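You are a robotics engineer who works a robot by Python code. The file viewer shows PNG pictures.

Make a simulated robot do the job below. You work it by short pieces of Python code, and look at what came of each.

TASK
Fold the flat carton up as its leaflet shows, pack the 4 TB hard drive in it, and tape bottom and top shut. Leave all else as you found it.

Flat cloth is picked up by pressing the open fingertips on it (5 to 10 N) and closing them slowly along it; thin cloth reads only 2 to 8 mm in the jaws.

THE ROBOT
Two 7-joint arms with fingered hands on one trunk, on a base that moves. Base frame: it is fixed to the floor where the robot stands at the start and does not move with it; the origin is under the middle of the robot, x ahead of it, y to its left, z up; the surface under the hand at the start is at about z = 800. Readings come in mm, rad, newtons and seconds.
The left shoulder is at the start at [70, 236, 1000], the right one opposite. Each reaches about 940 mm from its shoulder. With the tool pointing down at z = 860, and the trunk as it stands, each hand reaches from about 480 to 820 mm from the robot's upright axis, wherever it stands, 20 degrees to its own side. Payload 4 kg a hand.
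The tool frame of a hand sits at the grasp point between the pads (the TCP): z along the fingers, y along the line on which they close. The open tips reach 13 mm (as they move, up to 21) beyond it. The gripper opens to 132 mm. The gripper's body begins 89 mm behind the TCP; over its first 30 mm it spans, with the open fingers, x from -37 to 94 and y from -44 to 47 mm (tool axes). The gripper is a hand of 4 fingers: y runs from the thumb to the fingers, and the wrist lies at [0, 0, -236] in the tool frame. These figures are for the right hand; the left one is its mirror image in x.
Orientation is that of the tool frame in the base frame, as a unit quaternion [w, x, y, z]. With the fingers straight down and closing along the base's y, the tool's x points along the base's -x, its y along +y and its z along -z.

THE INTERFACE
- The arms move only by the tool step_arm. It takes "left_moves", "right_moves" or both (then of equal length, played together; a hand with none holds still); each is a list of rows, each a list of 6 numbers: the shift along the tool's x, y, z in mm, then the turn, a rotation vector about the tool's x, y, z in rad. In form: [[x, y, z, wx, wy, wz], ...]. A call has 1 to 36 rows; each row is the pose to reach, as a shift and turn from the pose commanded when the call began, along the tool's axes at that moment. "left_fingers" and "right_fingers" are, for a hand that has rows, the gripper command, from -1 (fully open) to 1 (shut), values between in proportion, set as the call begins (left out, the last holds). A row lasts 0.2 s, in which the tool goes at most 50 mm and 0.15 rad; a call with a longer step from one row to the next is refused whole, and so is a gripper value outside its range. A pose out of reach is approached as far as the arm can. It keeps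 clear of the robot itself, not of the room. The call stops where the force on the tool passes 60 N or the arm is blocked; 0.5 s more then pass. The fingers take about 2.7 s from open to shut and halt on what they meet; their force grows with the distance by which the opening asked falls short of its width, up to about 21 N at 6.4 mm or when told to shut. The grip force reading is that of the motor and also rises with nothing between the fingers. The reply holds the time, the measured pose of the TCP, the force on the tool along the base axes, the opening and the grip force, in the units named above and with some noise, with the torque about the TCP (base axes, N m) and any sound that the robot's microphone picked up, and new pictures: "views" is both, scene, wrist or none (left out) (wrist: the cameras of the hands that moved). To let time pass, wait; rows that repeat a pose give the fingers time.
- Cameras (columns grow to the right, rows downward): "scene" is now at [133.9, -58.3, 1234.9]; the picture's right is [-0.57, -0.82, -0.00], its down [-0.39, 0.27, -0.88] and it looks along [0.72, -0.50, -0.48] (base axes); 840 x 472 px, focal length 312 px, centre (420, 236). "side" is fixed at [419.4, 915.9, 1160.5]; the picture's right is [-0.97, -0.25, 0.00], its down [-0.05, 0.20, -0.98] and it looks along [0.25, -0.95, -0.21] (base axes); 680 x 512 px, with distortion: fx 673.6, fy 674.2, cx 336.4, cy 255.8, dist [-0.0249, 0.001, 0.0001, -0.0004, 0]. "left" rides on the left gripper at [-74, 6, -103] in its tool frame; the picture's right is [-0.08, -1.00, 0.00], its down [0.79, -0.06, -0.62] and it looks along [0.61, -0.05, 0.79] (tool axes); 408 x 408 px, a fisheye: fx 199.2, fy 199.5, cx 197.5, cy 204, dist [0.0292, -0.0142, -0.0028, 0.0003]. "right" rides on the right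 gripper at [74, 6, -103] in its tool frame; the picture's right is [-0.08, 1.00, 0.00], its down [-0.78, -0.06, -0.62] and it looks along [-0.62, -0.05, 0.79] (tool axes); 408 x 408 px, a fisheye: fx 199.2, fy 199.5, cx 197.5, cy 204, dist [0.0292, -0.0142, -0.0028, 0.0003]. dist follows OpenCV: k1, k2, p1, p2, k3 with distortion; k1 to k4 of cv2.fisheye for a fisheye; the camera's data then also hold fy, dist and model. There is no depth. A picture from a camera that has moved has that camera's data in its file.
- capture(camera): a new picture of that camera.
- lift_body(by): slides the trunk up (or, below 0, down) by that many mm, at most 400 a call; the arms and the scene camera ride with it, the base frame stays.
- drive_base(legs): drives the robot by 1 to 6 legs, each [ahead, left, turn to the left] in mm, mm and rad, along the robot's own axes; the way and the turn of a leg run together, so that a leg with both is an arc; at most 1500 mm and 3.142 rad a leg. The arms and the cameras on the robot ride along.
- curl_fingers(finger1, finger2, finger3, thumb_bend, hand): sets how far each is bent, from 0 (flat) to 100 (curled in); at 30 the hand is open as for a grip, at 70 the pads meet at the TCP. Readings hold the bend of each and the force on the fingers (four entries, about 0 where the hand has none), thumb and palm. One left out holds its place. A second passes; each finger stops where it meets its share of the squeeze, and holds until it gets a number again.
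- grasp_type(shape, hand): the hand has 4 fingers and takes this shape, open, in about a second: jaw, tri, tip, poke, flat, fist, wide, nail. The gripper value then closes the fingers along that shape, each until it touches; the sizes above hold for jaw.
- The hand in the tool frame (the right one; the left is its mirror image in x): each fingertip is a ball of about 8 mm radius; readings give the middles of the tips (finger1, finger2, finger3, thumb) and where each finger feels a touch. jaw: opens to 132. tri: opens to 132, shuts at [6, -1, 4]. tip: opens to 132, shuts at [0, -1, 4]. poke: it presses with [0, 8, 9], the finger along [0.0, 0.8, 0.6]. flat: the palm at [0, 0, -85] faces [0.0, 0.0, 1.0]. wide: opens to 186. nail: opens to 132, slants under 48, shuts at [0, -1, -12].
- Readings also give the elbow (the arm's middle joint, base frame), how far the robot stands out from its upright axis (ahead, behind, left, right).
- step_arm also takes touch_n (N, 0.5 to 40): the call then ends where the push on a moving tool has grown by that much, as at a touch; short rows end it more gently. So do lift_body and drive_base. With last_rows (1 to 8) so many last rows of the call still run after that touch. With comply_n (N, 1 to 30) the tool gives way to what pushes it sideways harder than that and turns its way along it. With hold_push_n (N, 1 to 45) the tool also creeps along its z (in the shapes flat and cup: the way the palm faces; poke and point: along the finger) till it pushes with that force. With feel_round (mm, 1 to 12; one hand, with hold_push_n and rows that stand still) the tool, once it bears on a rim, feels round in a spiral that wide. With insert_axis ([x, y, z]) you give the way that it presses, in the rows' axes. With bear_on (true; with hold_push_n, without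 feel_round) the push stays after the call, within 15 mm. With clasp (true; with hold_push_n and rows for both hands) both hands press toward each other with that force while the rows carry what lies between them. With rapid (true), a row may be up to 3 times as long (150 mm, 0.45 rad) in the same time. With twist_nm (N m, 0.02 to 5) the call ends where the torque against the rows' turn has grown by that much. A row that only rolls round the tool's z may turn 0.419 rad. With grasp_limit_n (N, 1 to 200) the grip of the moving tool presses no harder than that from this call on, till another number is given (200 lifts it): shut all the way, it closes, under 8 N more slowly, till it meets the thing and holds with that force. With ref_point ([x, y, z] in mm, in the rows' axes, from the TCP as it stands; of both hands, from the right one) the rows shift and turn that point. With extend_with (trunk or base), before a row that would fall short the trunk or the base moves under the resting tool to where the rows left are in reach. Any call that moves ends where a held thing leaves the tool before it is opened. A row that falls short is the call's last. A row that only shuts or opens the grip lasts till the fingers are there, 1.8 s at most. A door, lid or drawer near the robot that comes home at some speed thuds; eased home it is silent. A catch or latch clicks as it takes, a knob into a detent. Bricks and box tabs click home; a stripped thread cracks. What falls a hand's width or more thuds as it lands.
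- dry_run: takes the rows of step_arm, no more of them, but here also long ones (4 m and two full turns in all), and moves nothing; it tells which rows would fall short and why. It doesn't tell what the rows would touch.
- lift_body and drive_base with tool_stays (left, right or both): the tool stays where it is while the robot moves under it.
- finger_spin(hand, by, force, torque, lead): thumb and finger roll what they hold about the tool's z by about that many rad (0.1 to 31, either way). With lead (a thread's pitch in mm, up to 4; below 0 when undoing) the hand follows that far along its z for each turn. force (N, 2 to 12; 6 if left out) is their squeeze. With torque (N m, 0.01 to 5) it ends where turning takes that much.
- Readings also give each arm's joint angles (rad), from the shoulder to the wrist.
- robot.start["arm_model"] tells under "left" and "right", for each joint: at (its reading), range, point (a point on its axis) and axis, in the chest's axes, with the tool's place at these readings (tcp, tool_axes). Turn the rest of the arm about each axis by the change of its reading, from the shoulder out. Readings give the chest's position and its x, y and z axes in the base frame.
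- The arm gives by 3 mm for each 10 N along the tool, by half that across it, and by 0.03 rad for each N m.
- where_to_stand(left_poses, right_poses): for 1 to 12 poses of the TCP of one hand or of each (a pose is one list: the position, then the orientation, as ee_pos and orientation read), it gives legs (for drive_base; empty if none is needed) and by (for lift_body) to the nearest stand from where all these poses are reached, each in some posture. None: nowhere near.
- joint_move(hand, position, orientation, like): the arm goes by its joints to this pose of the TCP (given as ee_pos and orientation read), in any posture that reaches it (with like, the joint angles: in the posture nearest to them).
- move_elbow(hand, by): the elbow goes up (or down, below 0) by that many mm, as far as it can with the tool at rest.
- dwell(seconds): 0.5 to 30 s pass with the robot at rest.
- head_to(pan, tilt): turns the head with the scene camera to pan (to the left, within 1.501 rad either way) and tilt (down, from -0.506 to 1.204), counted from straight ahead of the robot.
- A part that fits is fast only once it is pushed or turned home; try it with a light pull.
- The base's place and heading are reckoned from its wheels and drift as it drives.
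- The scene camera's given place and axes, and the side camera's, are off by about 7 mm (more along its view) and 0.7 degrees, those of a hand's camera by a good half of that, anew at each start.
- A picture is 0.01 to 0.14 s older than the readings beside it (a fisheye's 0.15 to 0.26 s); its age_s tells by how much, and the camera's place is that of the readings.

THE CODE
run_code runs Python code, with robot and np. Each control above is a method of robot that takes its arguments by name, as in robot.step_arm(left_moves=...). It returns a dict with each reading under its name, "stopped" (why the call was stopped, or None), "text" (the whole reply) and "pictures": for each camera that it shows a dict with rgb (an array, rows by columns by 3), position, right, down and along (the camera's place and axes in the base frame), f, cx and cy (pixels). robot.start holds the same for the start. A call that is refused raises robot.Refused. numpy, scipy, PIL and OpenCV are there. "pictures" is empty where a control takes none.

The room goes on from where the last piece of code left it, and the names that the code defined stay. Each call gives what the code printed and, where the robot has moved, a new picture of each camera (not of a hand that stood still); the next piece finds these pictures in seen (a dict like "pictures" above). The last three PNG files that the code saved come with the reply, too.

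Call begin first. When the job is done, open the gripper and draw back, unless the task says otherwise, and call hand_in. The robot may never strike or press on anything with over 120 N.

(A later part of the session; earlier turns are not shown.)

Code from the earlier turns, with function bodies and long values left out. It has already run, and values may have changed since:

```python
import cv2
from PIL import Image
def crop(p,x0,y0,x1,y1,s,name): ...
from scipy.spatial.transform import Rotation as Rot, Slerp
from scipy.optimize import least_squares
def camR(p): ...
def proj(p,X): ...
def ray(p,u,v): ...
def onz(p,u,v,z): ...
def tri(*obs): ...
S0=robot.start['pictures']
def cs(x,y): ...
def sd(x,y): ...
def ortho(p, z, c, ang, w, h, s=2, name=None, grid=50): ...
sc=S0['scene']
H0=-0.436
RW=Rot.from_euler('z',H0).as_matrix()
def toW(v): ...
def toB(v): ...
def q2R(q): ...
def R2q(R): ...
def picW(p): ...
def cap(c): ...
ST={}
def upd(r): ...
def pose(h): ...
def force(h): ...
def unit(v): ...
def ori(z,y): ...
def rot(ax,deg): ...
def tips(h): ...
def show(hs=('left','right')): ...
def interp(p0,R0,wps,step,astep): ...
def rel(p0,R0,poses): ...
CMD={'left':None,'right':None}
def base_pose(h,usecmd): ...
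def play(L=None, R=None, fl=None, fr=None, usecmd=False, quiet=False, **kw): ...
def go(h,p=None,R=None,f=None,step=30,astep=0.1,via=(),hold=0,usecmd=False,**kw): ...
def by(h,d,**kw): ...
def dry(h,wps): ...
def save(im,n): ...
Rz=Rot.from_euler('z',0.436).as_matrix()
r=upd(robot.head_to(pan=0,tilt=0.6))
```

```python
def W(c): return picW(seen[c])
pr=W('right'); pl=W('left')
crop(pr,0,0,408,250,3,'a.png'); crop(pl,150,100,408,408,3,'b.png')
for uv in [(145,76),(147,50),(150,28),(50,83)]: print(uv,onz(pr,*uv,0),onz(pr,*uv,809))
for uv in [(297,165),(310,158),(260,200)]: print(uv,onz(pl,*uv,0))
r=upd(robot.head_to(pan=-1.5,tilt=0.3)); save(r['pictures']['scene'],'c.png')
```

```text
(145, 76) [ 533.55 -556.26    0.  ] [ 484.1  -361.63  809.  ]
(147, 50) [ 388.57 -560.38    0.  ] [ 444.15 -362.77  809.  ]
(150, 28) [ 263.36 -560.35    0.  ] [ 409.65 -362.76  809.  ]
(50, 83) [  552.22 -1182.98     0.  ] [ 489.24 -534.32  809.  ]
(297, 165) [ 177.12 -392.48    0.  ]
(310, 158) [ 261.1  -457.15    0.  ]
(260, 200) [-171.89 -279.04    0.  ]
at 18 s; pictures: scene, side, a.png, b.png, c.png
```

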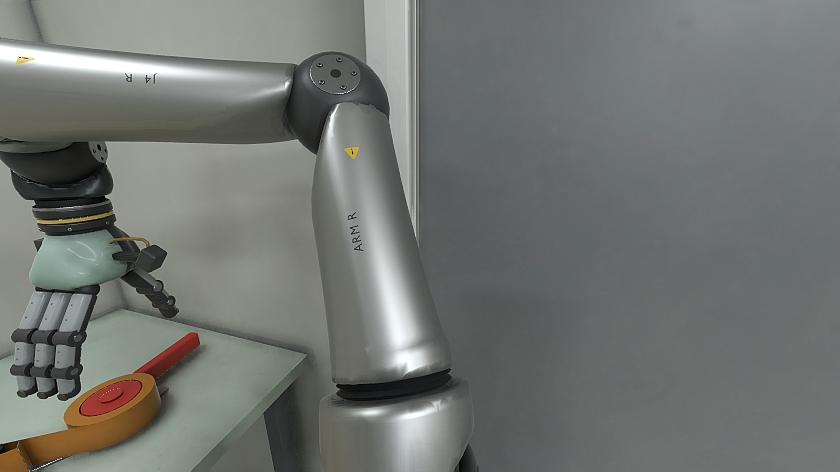

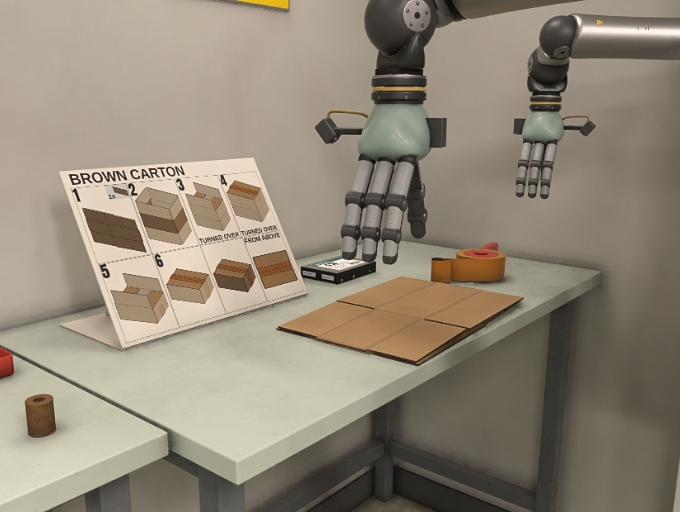

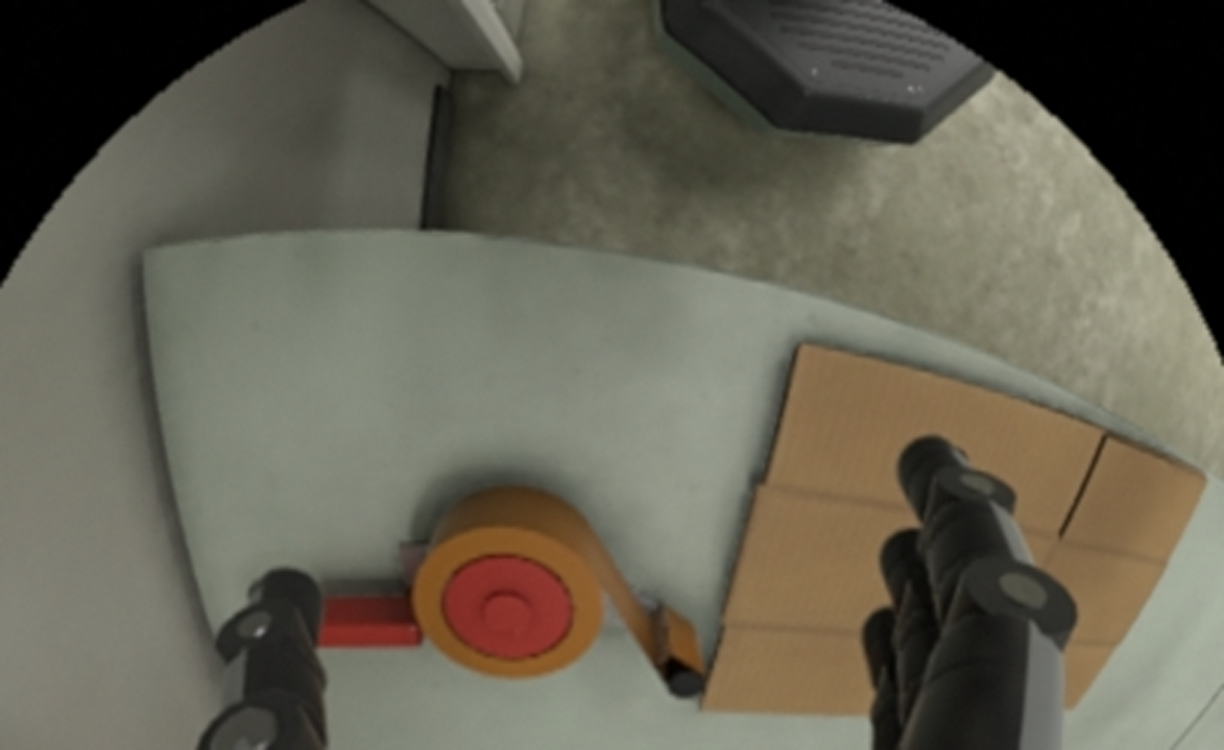

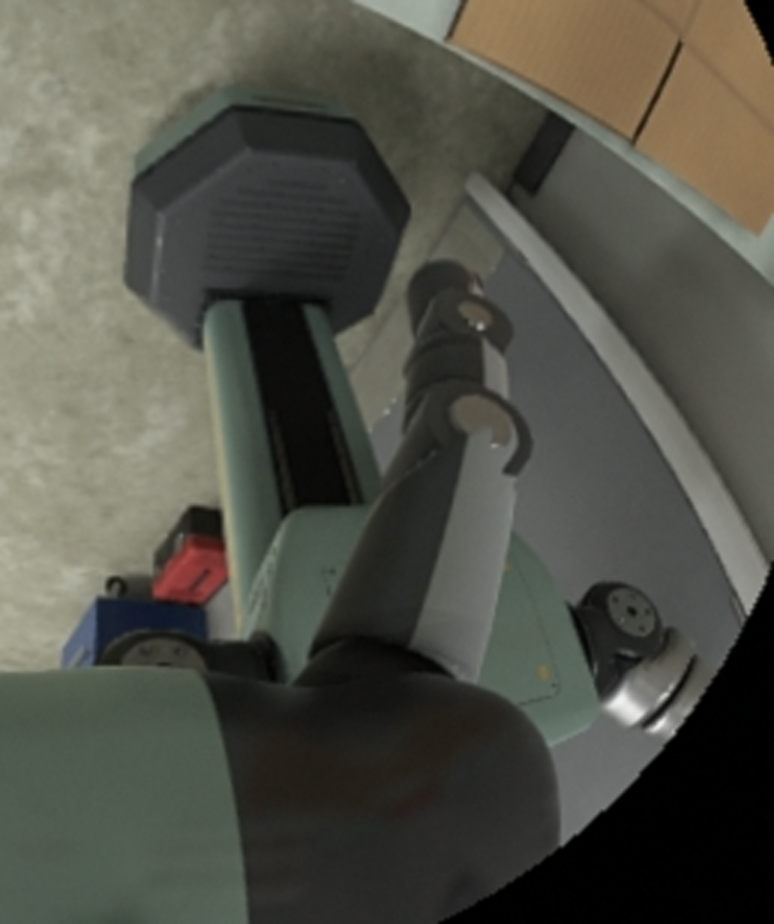

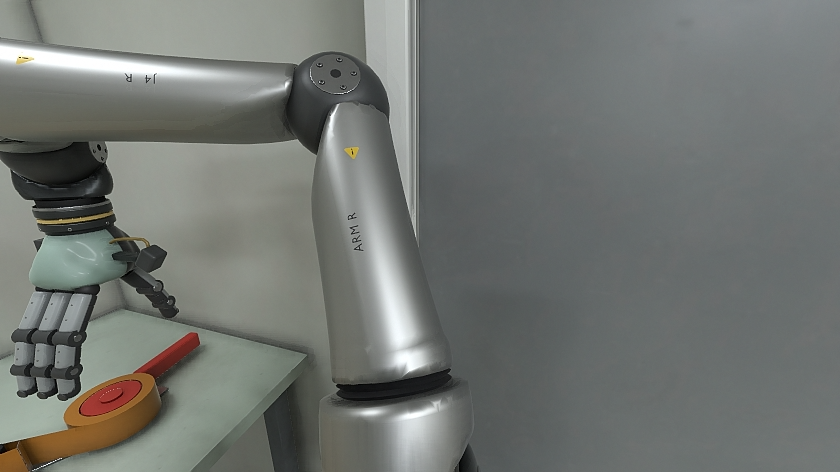

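```python
def drive_to(X,Y,hd=0.0,**kw):
    x,y,h=ST['robot x, y, heading']; cur=toW([x,y,0]); hw=h-H0
    d=Rot.from_euler('z',-hw).apply([X-cur[0],Y-cur[1],0]); legs=[]
    if np.hypot(d[0],d[1])>2: legs.append([float(d[0]),float(d[1]),0.])
    if abs(hd-hw)>0.005: legs.append([0.,0.,float(hd-hw)])
    r=upd(robot.drive_base(legs=legs,**kw)); CMD['left']=CMD['right']=None
    x,y,h=ST['robot x, y, heading']; print('base',toW([x,y,0]),round(h-H0,3),r['stopped']); return r
def lift(d,**kw):
    r=upd(robot.lift_body(by=float(d),**kw)); CMD['left']=CMD['right']=None; print('chest',toW(ST['chest position']),r['stopped']); return r
drive_to(0,150)
lift(200)
r=upd(robot.head_to(pan=0,tilt=0.75))
show()
```

```text
base [  2.14 148.61   0.  ] -0.001 None
chest [   3.68  149.1  1197.5 ] None
L p [ 502.6  430.  1219.4] z [-0.  0. -1.] y [0. 1. 0.] F [ 0.1  0.2 -0.2] gap 132.1 ff [0.0, 0.1, 0.0, 0.0, 0.0, 0.0] elb [ 204.  509. 1498.] q [ 2.81  0.41 -2.58  1.59 -1.38  1.04 -2.45]
R p [ 459.4 -246.6 1212.5] z [ 0.01 -0.   -1.  ] y [ 0.01  1.   -0.  ] F [-0.1  0.   0. ] gap 131.7 ff [0.0, 0.0, 0.0, 0.1, 0.0, 0.0] elb [ 155. -264. 1486.] q [-0.19  2.57  0.36  1.65 -1.45  0.96  0.44]
at 26 s; pictures: scene, right, left, side
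```

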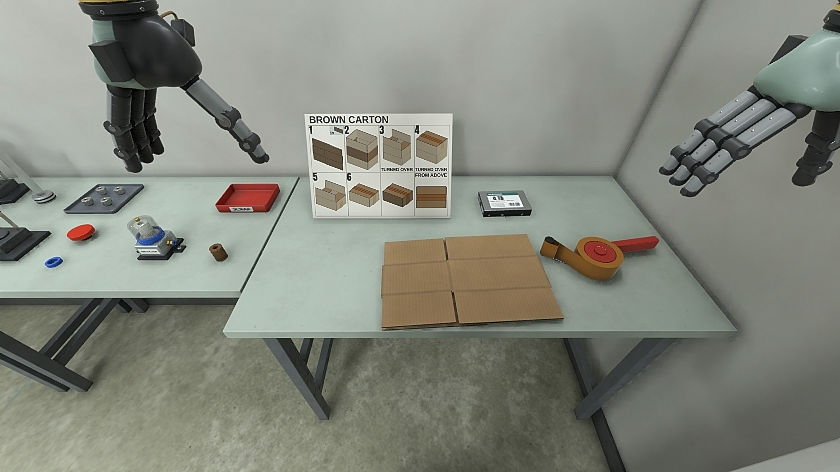

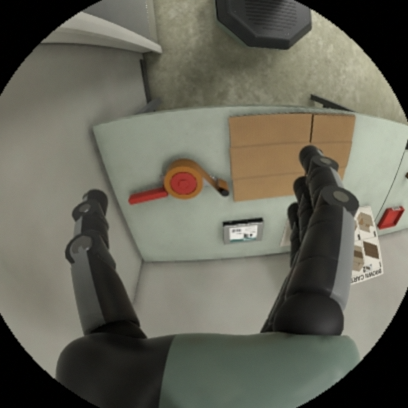

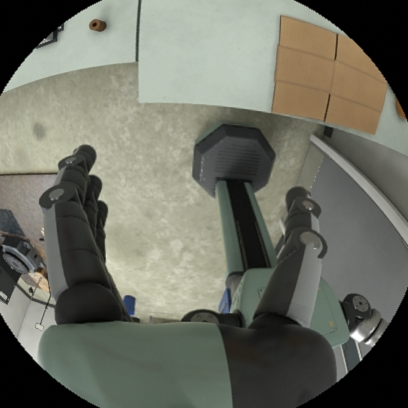

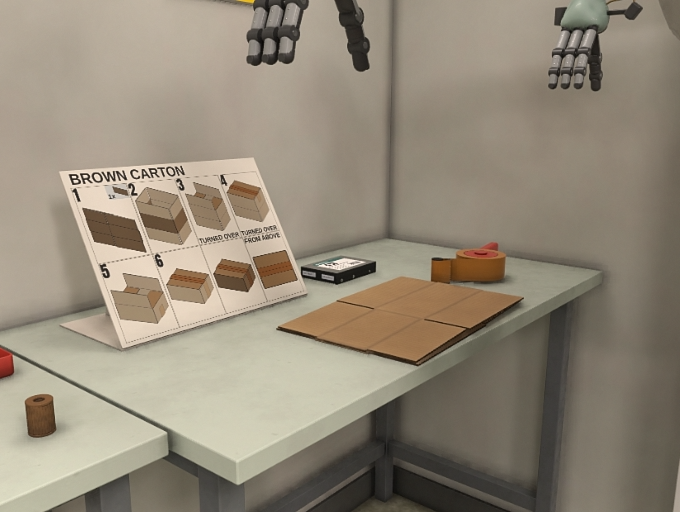

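```python
AM=robot.start['arm_model']
def chest(): return toW(ST['chest position']), RW.T@np.array(ST['chest axes']).T
def fk(h,q,ch=None):
    m=AM[h]; R=np.eye(3); t=np.zeros(3); pts=[]
    for i in range(7):
        a=np.array(m['axis'][i]); p=np.array(m['point'][i])
        pts.append(R@p+t)
        Ri=Rot.from_rotvec(a/np.linalg.norm(a)*(q[i]-m['at'][i])).as_matrix()
        t=R@(p-Ri@p)+t; R=R@Ri
    cp,cR=ch or chest()
    return cp+cR@(R@np.array(m['tcp'])+t), cR@R@np.array(m['tool_axes']).T, cp+np.array(pts)@cR.T
def ik(h,p,R,q0=None,ch=None,wm=0.0):
    rg=np.array(AM[h]['range']); q0=np.clip(np.array(ST[h+'_joint angles']) if q0 is None else np.array(q0),rg[:,0]+1e-3,rg[:,1]-1e-3)
    mid=rg.mean(1); hw=(rg[:,1]-rg[:,0])/2
    def f(q):
        a,b,_=fk(h,q,ch); return np.r_[a-p,200*Rot.from_matrix(b.T@R).as_rotvec(),0.3*(q-q0),wm*((q-mid)/hw)**3]
    s=least_squares(f,q0,bounds=(rg[:,0],rg[:,1]),max_nfev=60)
    return s.x,np.linalg.norm(s.fun[:6]),np.min(np.minimum(s.x-rg[:,0],rg[:,1]-s.x))
def iks(h,p,R,ch=None,n=10):
    rg=np.array(AM[h]['range']); out=[]; rs=np.random.RandomState(0)
    for i in range(n):
        q,e,m=ik(h,np.array(p,float),R,None if i==0 else rs.uniform(rg[:,0],rg[:,1]),ch,wm=3)
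        if e<3 and not any(np.abs(q-o[0]).max()<0.4 for o in out): out.append((q,m))
    out.sort(key=lambda o:-o[1])
    for q,m in out: print('  q',q,'margin',round(m,2),'elbow',fk(h,q,ch)[2][3].round(0))
    if not out: print('  none')
    return out
for h in('left','right'): print(fk(h,ST[h+'_joint angles'])[0],pose(h)[0])
print(fk('right',np.zeros(7))); 
iks('right',[620,-250,960],ori([0,0,-1],[0,1,0]))
print()
iks('left',[620,330,960],ori([0,0,-1],[0,-1,0]))
go('right',[600,-270,960],ori([0,0,-1],[0,1,0]),step=40)
crop(cap('right'),40,60,300,300,5,'a.png')
```

```text
[ 498.7   432.17 1220.21] [ 502.63  429.99 1219.4 ]
[ 456.88 -244.85 1213.96] [ 459.4  -246.55 1212.5 ]
(array([ 69.6 , -85.98, 255.88]), array([[ 0.,  1., -0.],
       [ 1., -0., -0.],
       [-0., -0., -1.]]), array([[  70.16,  -11.49, 1198.15],
       [  69.94,  -84.69, 1198.22],
       [  69.92,  -84.77, 1094.01],
       [ 101.21,  -85.29,  850.83],
       [  69.73,  -85.53,  570.68],
       [  69.71,  -85.69,  492.28],
       [  69.64,  -85.75,  437.28]]))
  q [ 2.07 -0.08  2.28  1.29  1.06  0.66  1.95] margin 0.28 elbow [ 385.  -80. 1347.]
  q [ 2.07  0.66 -2.34  1.22 -1.28  0.52  0.48] margin 0.18 elbow [ 333. -280. 1318.]
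  q [-0.96  2.56  0.53  1.29 -1.05  0.66  0.62] margin 0.0 elbow [ 330. -262. 1349.]

  q [ 2.07  0.34 -2.24  1.39 -1.17  0.54  1.  ] margin 0.29 elbow [ 376.  480. 1340.]
  >> right joints allow a turn about the tool's z of: [2.618, -3.665] | stops so far: 1
R p [ 601.5 -269.5  961.5] z [ 0.  0. -1.] y [-0.  1.  0.] F [ 0.5  0.7 -0.9] gap 131.7 ff [0.0, 0.1, 0.0, 0.0, 0.0, 0.0] elb [ 309. -281. 1361.] q [-0.89  2.5   0.48  1.39 -1.03  0.63  0.62]
at 28 s; pictures: scene, right, side, a.png
```

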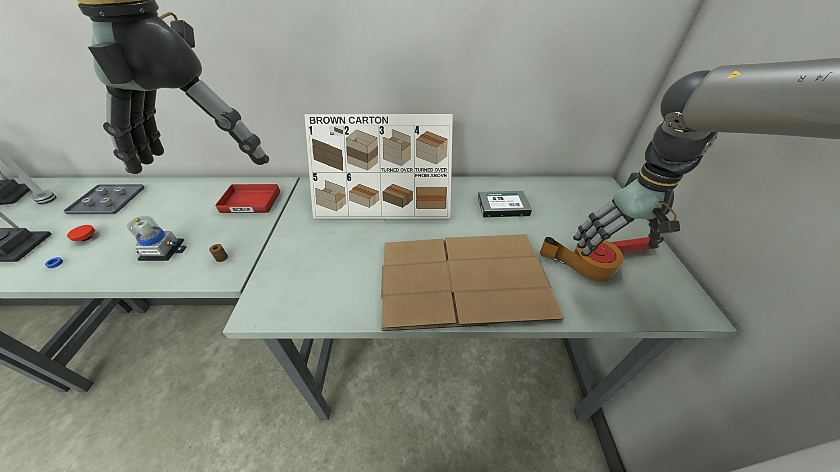

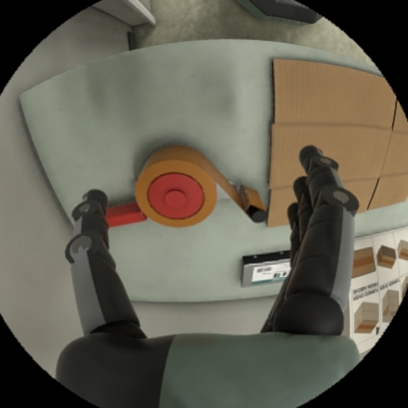

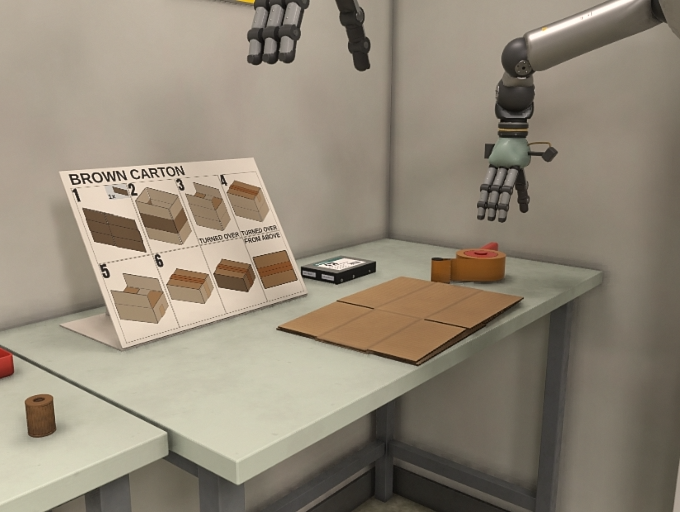

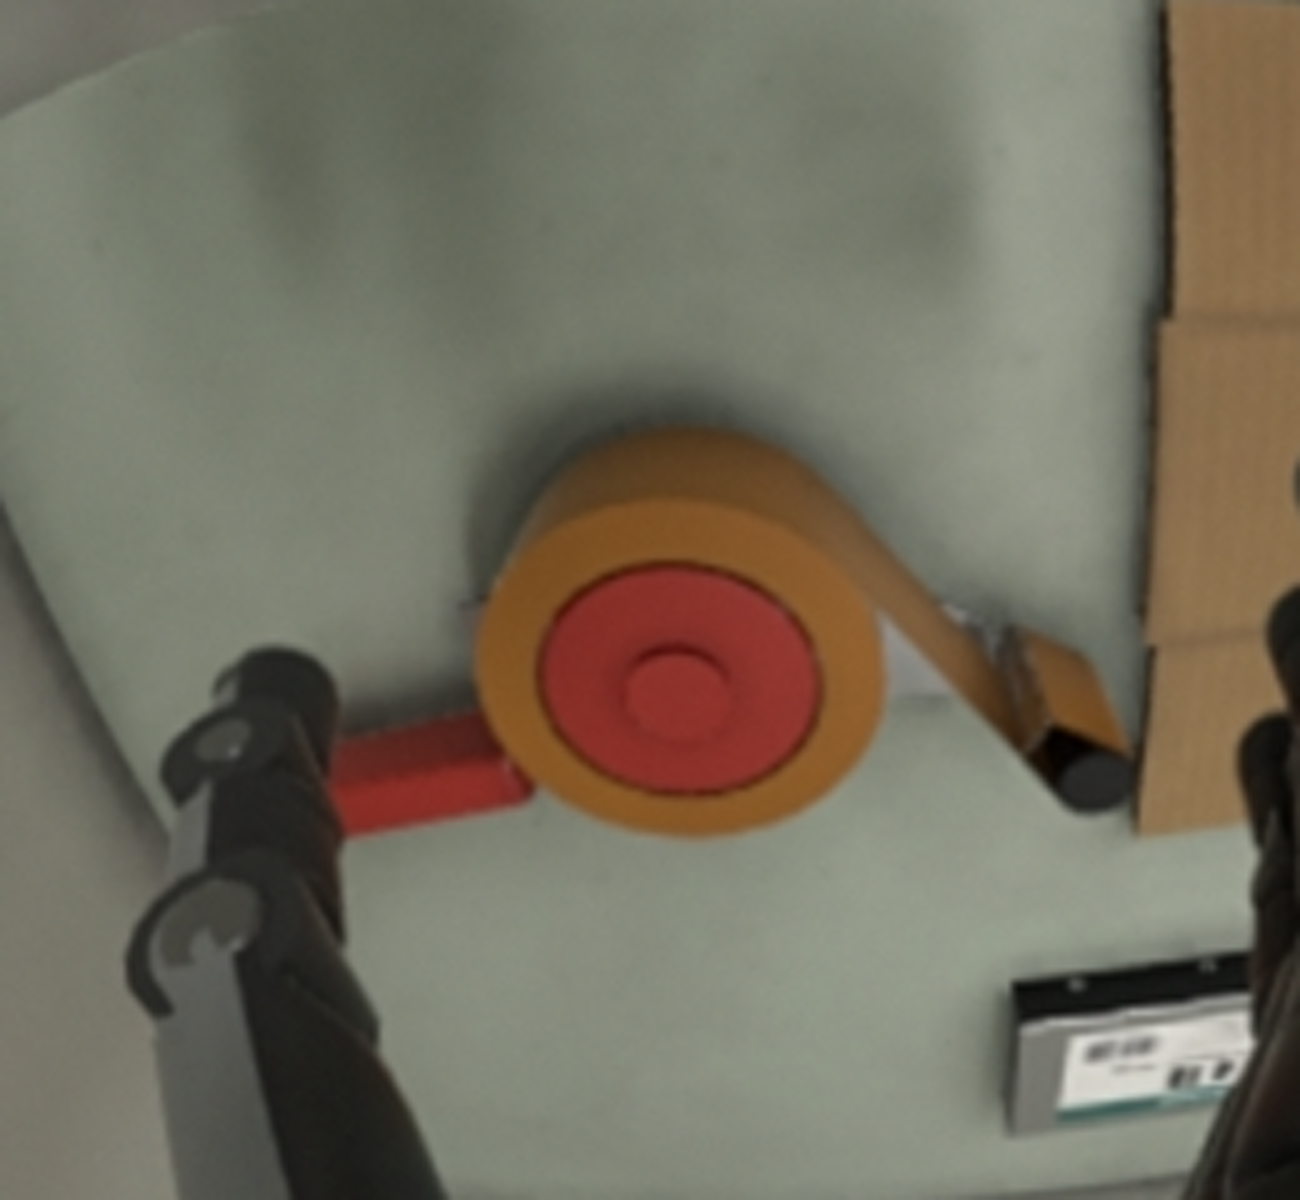

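```python
G=[cap('right')]
go('right',[740,-215,905],ori([0,0,-1],[0,1,0]),step=30,hold=2)
G.append(cap('right'))
go('right',[740,-330,915],ori([0,0,-1],[0,1,0]),step=30,hold=2)
G.append(cap('right'))
def orthoW(p,z,x0,x1,y0,y1,s=3,name=None,grid=20):
    X,Y=np.meshgrid(x1-np.arange(int((x1-x0)*s))/s,y1-np.arange(int((y1-y0)*s))/s,indexing='ij')
    uv=proj(p,np.stack([X,Y,np.full(X.shape,float(z))],-1).reshape(-1,3)).reshape(X.shape+(2,)).astype(np.float32)
    im=cv2.remap(p['rgb'],uv[...,0],uv[...,1],cv2.INTER_CUBIC)
    if grid:
        ov=im.copy()
        for x in range(int(np.ceil(x0/grid))*grid,int(x1)+1,grid):
            v=int((x1-x)*s); cv2.line(ov,(0,v),(im.shape[1],v),(0,255,255),1)
        for y in range(int(np.ceil(y0/grid))*grid,int(y1)+1,grid):
            u=int((y1-y)*s); cv2.line(ov,(u,0),(u,im.shape[0]),(0,255,255),1)
        im=cv2.addWeighted(im,0.8,ov,0.2,0)
        for x in range(int(np.ceil(x0/grid))*grid,int(x1)+1,grid): cv2.putText(im,str(x),(2,int((x1-x)*s)+4),0,0.42,(0,0,255),1)
        for y in range(int(np.ceil(y0/grid))*grid,int(y1)+1,grid): cv2.putText(im,str(y),(int((y1-y)*s)-14,12),0,0.42,(0,0,255),1)
    if name: save(im,name)
    return im
orthoW(G[1],862,580,760,-480,-150,4,'a.png'); orthoW(G[2],862,580,760,-480,-150,4,'b.png')
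crop(G[1],60,0,300,200,5,'c.png')
```

```text
>> right hand out of reach, approached as far as the arm can: row 3 (row 3: joint 1, 2 at its end (1 is at the shoulder); short by 26.0 mm and 0.0 rad) | right joints allow a turn about the tool's z of: [2.443, -3.316] | stops so far: 1
R p [ 649.3 -252.   942.3] z [ 0.01  0.   -1.  ] y [-0.  1.  0.] F [-0.3 -0.3 -0.1] gap 131.7 ff [0.1, 0.1, 0.1, 0.1, 0.0, 0.0] elb [ 355. -259. 1305.] q [-1.14  2.56  0.77  1.09 -1.23  0.56  0.45]
  >> right hand out of reach, approached as far as the arm can: row 1 (row 1: joint 1, 2 at its end (1 is at the shoulder); short by 22.0 mm and 0.0 rad) | right joints allow a turn about the tool's z of: [2.443, -3.316] | stops so far: 1
R p [ 650.4 -252.9  941. ] z [ 0.01  0.   -1.  ] y [-0.  1.  0.] F [-0.6 -0.7  0.2] gap 131.7 ff [0.1, 0.0, 0.0, 0.1, 0.1, 0.0] elb [ 356. -260. 1304.] q [-1.14  2.56  0.77  1.08 -1.23  0.57  0.45]
at 30 s; pictures: scene, right, side, a.png, b.png, c.png
```

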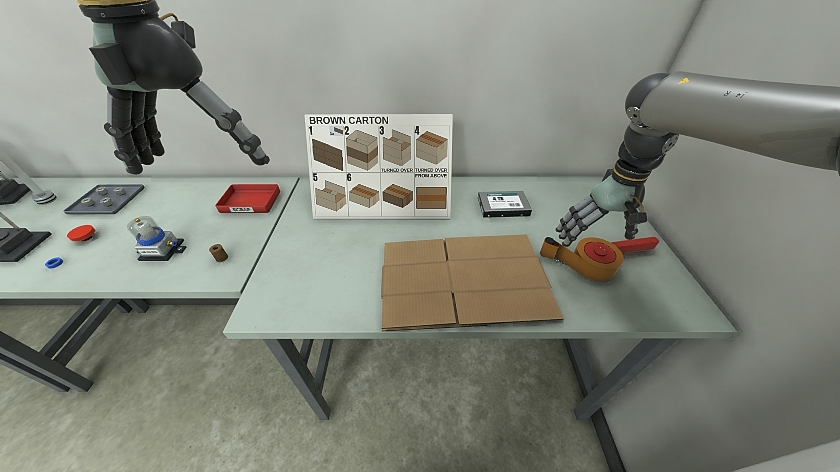

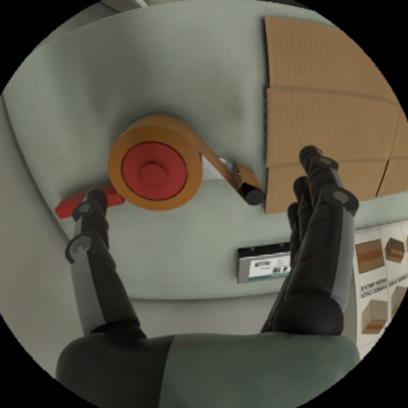

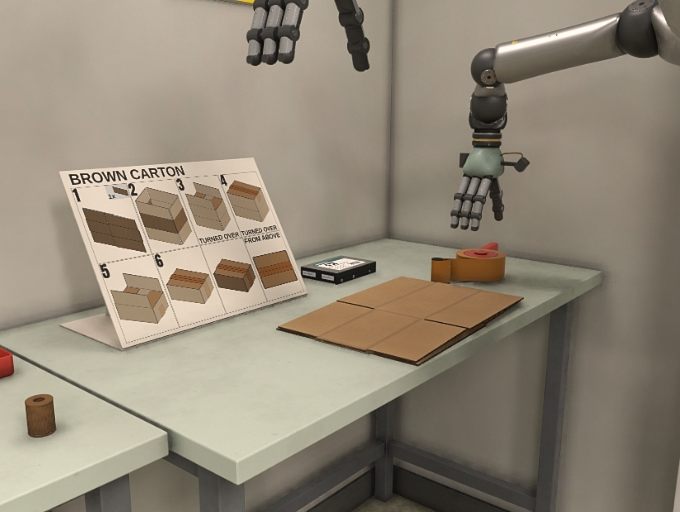

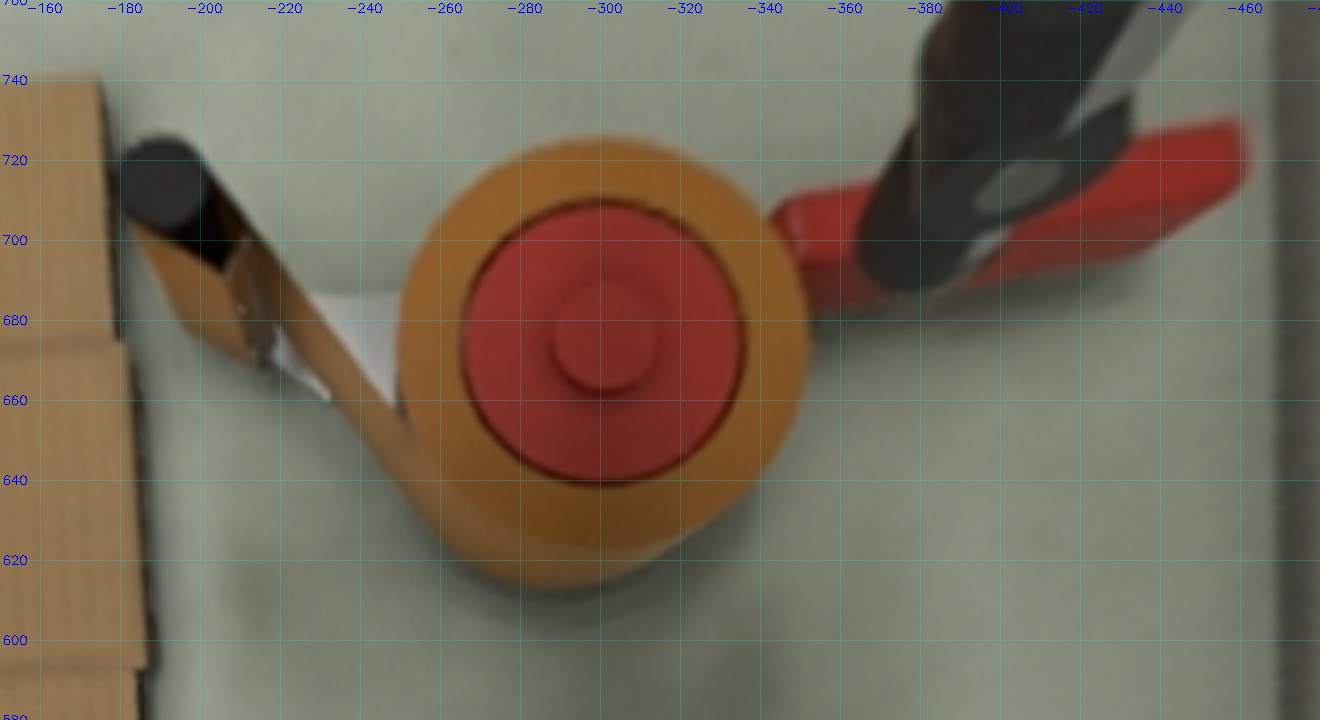

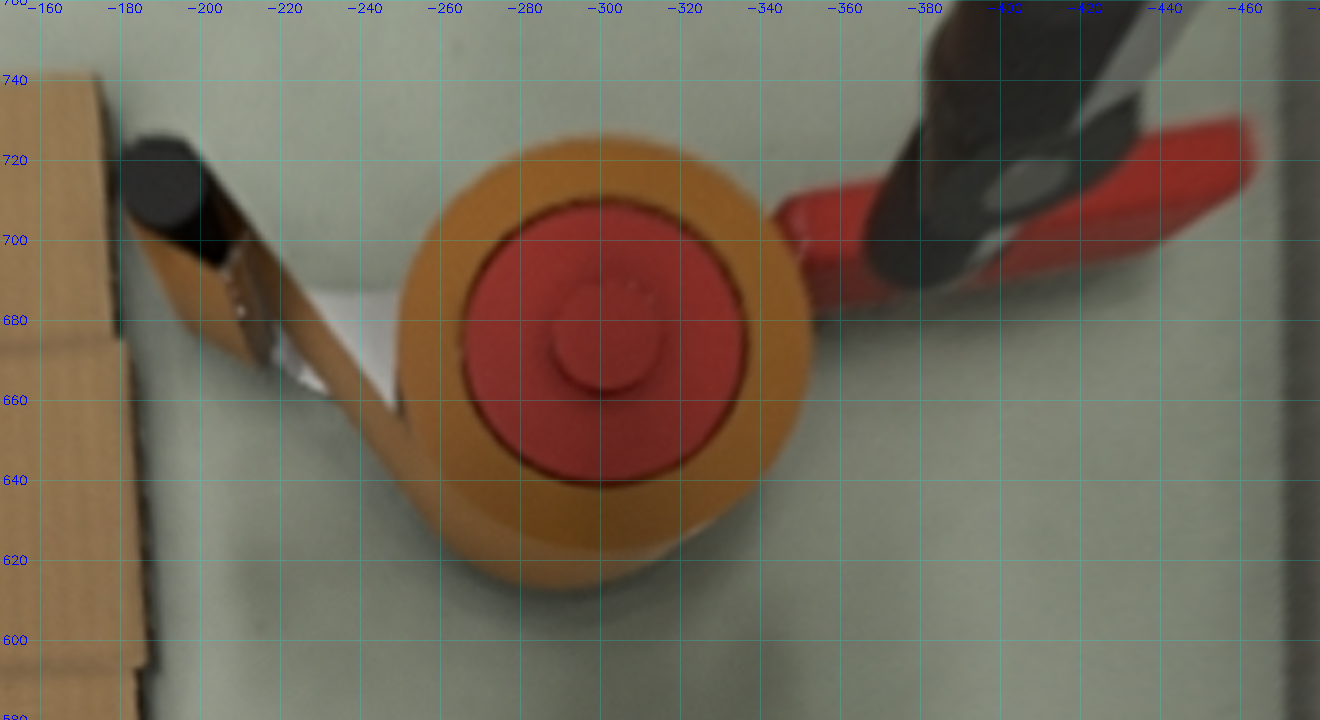

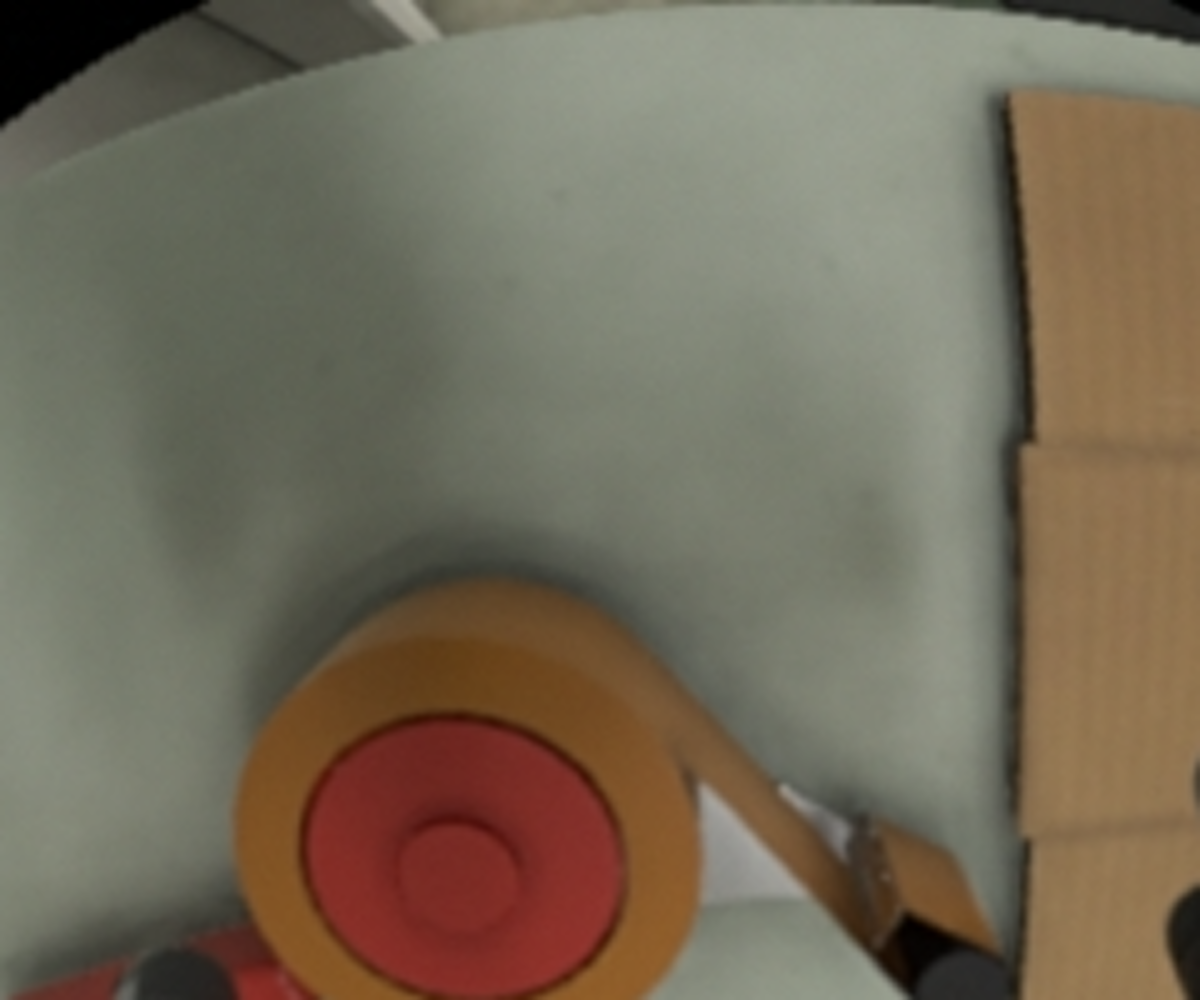

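```python
def jmove(h,p,R,like=None):
    a=dict(hand=h,position=[float(x) for x in toB(p)],orientation=R2q(RW@R))
    if like is not None: a['like']=[float(x) for x in like]
    r=upd(robot.joint_move(**a)); CMD[h]=None
    extra=[l for l in r['text'].split('\n') if not l.startswith(('left_','right_','time:','trunk travel','robot x','stands out','chest ','head pan'))and l.strip()]
    print(extra); show(h); return r
DN_R=ori([0,0,-1],[0,1,0]); DN_L=ori([0,0,-1],[0,-1,0])
go('right',[520,-200,1100],DN_R,via=[([600,-250,1000],None)],step=40)
drive_to(-60,300)
o=iks('right',[480,0,1080],DN_R); print(); o2=iks('left',[480,600,1080],DN_L)
```

```text
>> right joints allow a turn about the tool's z of: [2.269, -3.84] | stops so far: 1
R p [ 521.1 -200.  1098.3] z [ 0.  0. -1.] y [0.01 1.   0.  ] F [-0.9 -0.3  0.6] gap 131.7 ff [0.0, 0.0, 0.0, 0.0, 0.1, 0.1] elb [ 238. -295. 1426.] q [-0.54  2.45  0.63  1.71 -1.33  0.69  0.74]
base [-62.3  299.95   0.  ] 0.002 None
  q [ 2.51 -0.32  2.44  1.72  0.97  0.8   1.89] margin 0.08 elbow [ 226.  159. 1459.]
  q [-0.62  2.56  0.64  1.69 -1.19  0.72  0.87] margin 0.0 elbow [ 203. -107. 1433.]

  q [ 2.52 -0.33  2.45  1.73  0.96  0.8   1.9 ] margin 0.07 elbow [ 223.  445. 1460.]
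  q [-0.62  2.57  0.64  1.69 -1.2   0.71  0.88] margin 0.0 elbow [ 205.  712. 1432.]
at 33 s; pictures: scene, right, left, side
```

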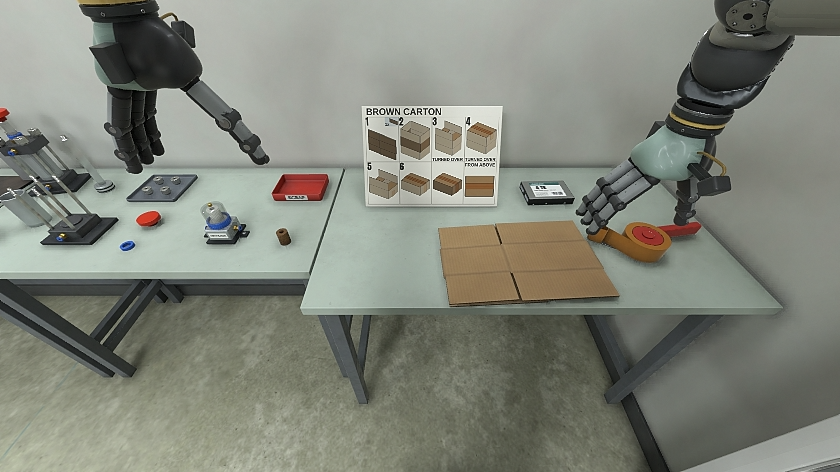

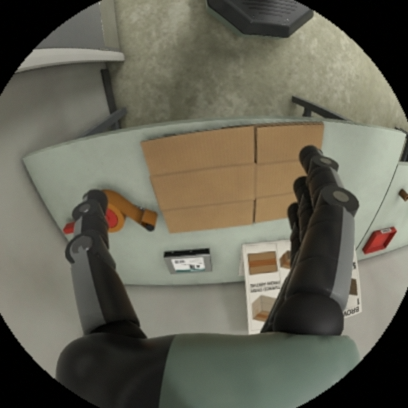

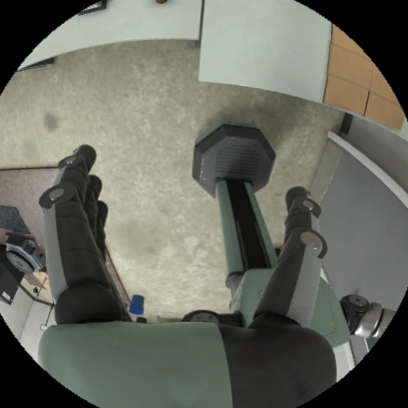

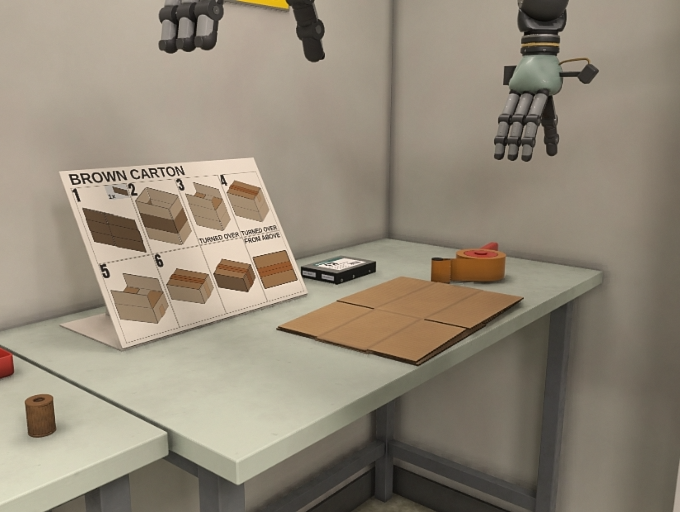

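```python
def CH(x,y,z): return (np.array([x,y,z],float),np.eye(3))
for cx,cz in[(60,1200),(100,1300),(120,1400)]:
    for nm,p,R in[('down low',[630,-50,840],DN_R),('down high',[630,-50,1020],DN_R),('45fwd',[630,-50,950],ori([1,0,-1],[0,1,0])),('inward',[630,30,900],ori([0.3,1,-0.3],[0,0,1]))]:
        print(cx,cz,nm); iks('right',p,R,CH(cx,150,cz),n=8)
```

```text
60 1200 down low
  q [ 1.81  0.52 -2.12  1.56 -1.15  0.21  1.03] margin 0.32 elbow [ 438. -232. 1260.]
60 1200 down high
  q [ 2.25  0.45 -2.26  1.61 -1.2   0.59  1.05] margin 0.27 elbow [ 391. -214. 1389.]
60 1200 45fwd
  q [ 1.83  0.85 -1.93  2.26 -1.16 -0.73  1.32] margin 0.25 elbow [ 373. -325. 1257.]
  q [ 0.24  0.32 -0.39  2.29  0.52 -1.68 -1.59] margin 0.23 elbow [ 235. -182.  884.]
  q [-0.99  2.45  0.8   2.27 -0.89 -0.66  1.41] margin 0.11 elbow [ 375. -287. 1339.]
60 1200 inward
  q [ 0.79  1.04 -1.12  1.71 -0.42  0.52  0.9 ] margin 0.8 elbow [ 279. -369. 1071.]
100 1300 down low
  q [ 1.53  0.58 -1.99  1.58 -1.13 -0.04  1.  ] margin 0.34 elbow [ 473. -250. 1276.]
  q [ 0.26  0.04 -0.16  1.69  0.21 -1.95 -1.62] margin 0.05 elbow [289. -92. 974.]
100 1300 down high
  q [ 2.05  0.58 -2.17  1.8  -1.17  0.32  1.16] margin 0.3 elbow [ 447. -251. 1426.]
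  q [-1.09  2.57  0.96  1.8  -1.16  0.32  1.16] margin 0.0 elbow [ 446. -251. 1427.]
100 1300 45fwd
  q [ 1.11  0.96 -1.46  2.26 -1.06 -1.08  0.94] margin 0.26 elbow [ 370. -351. 1206.]
  q [-0.04  0.35 -0.13  2.27 -0.69 -1.36 -0.54] margin 0.24 elbow [ 187. -199.  972.]
  q [-0.1   0.3  -0.32  2.29  0.29 -1.36 -1.43] margin 0.23 elbow [ 166. -178.  965.]
  q [-1.15  2.57  0.57  2.28 -0.6  -0.93  1.36] margin 0.0 elbow [ 452. -258. 1400.]
100 1300 inward
  q [ 0.59  0.99 -1.13  1.62 -0.34  0.55  0.72] margin 0.9 elbow [ 299. -358. 1131.]
120 1400 down low
  q [ 1.21  0.57 -1.82  1.42 -1.09 -0.23  0.83] margin 0.38 elbow [ 475. -244. 1287.]
  q [ 0.15 -0.01 -0.08  1.54  0.01 -1.7  -1.5 ] margin 0.31 elbow [ 271.  -77. 1062.]
120 1400 down high
  none
120 1400 45fwd
  q [-0.16  0.54 -0.51  2.13  0.27 -1.08 -1.09] margin 0.39 elbow [ 168. -251. 1096.]
  q [ 0.13  0.85 -0.88  2.13  0.2  -1.11 -0.61] margin 0.38 elbow [ 241. -329. 1158.]
120 1400 inward
  q [ 0.5   0.84 -1.17  1.36 -0.31  0.66  0.55] margin 1.15 elbow [ 319. -324. 1186.]
at 33 s; pictures: none, as the robot has not moved
```

```python
lift(80)
jmove('right',[470,-20,1130],DN_R,like=[2.2,0.6,-2.25,1.7,-1.2,0.5,1.1])
jmove('left',[470,600,1130],DN_L,like=[2.2,0.6,-2.25,1.7,-1.2,0.5,1.1])
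```

```text
chest [ -55.04  300.46 1278.2 ] None
['stops so far: 1']
R p [ 471.   -19.6 1129.9] z [ 0.  0. -1.] y [0.01 1.   0.  ] F [ 0.1  0.9 -0.1] gap 131.7 ff [0.0, 0.0, 0.1, 0.0, 0.0, 0.0] elb [ 200. -142. 1487.] q [ 2.47  0.7  -2.43  1.75 -1.26  0.6   0.85]
['stops so far: 1']
L p [ 470.1  600.3 1129.9] z [-0.  0. -1.] y [-0. -1. -0.] F [-0.1 -0.4 -0.6] gap 132.1 ff [0.1, 0.0, 0.0, 0.0, 0.0, 0.0] elb [ 214.  743. 1475.] q [ 2.42  0.7  -2.34  1.76 -1.31  0.58  0.89]
at 47 s; pictures: scene, right, left, side
```

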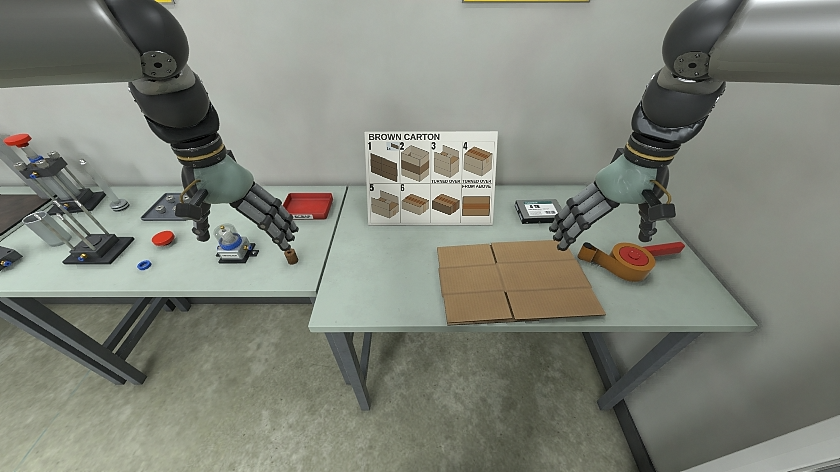

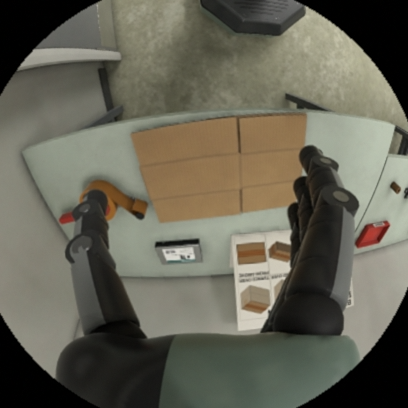

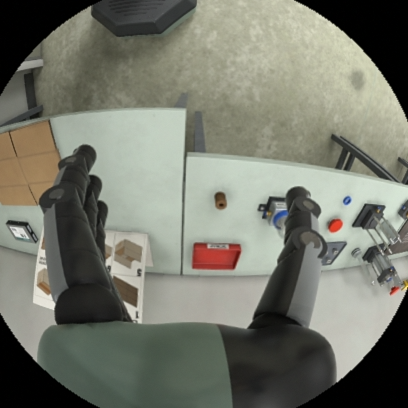

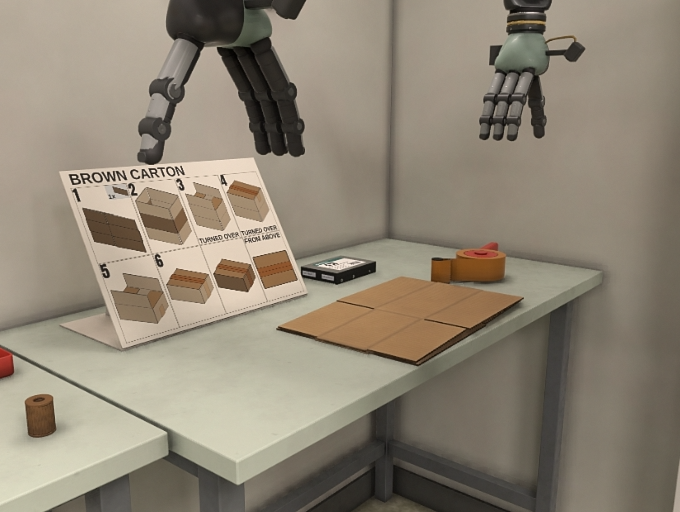

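```python
drive_to(90,120)
upd(robot.head_to(pan=0,tilt=0.85))
go('right',[760,-205,900],DN_R,via=[([720,-205,960],None)],step=30,hold=3)
G=[cap('right')]
go('right',[770,-320,915],DN_R,step=30,hold=3)
G.append(cap('right'))
orthoW(G[0],862,640,750,-290,-160,9,'a.png',grid=10); orthoW(G[1],850,580,760,-480,-150,4,'b.png')
crop(G[0],100,0,300,170,6,'c.png')
```

```text
base [ 92.53 125.08   0.  ] 0.0 None
  >> right joints allow a turn about the tool's z of: [2.618, -3.665] | stops so far: 1
R p [ 759.7 -205.9  899.9] z [ 0.  0. -1.] y [0. 1. 0.] F [-0.1 -1.2  0.3] gap 131.7 ff [0.0, 0.1, 0.0, 0.1, 0.1, 0.1] elb [ 480. -246. 1312.] q [ 1.71  0.46 -2.24  0.98 -1.11  0.44  0.57]
  >> right joints allow a turn about the tool's z of: [2.967, -3.316] | stops so far: 1
R p [ 768.9 -319.1  913.9] z [ 0.  0. -1.] y [0. 1. 0.] F [-0.2  0.2 -1.1] gap 131.7 ff [0.1, 0.1, 0.0, 0.0, 0.0, 0.0] elb [ 481. -248. 1288.] q [ 1.66  0.47 -2.34  0.61 -1.16  0.63  0.25]
at 56 s; pictures: scene, right, left, side, a.png, b.png, c.png
```

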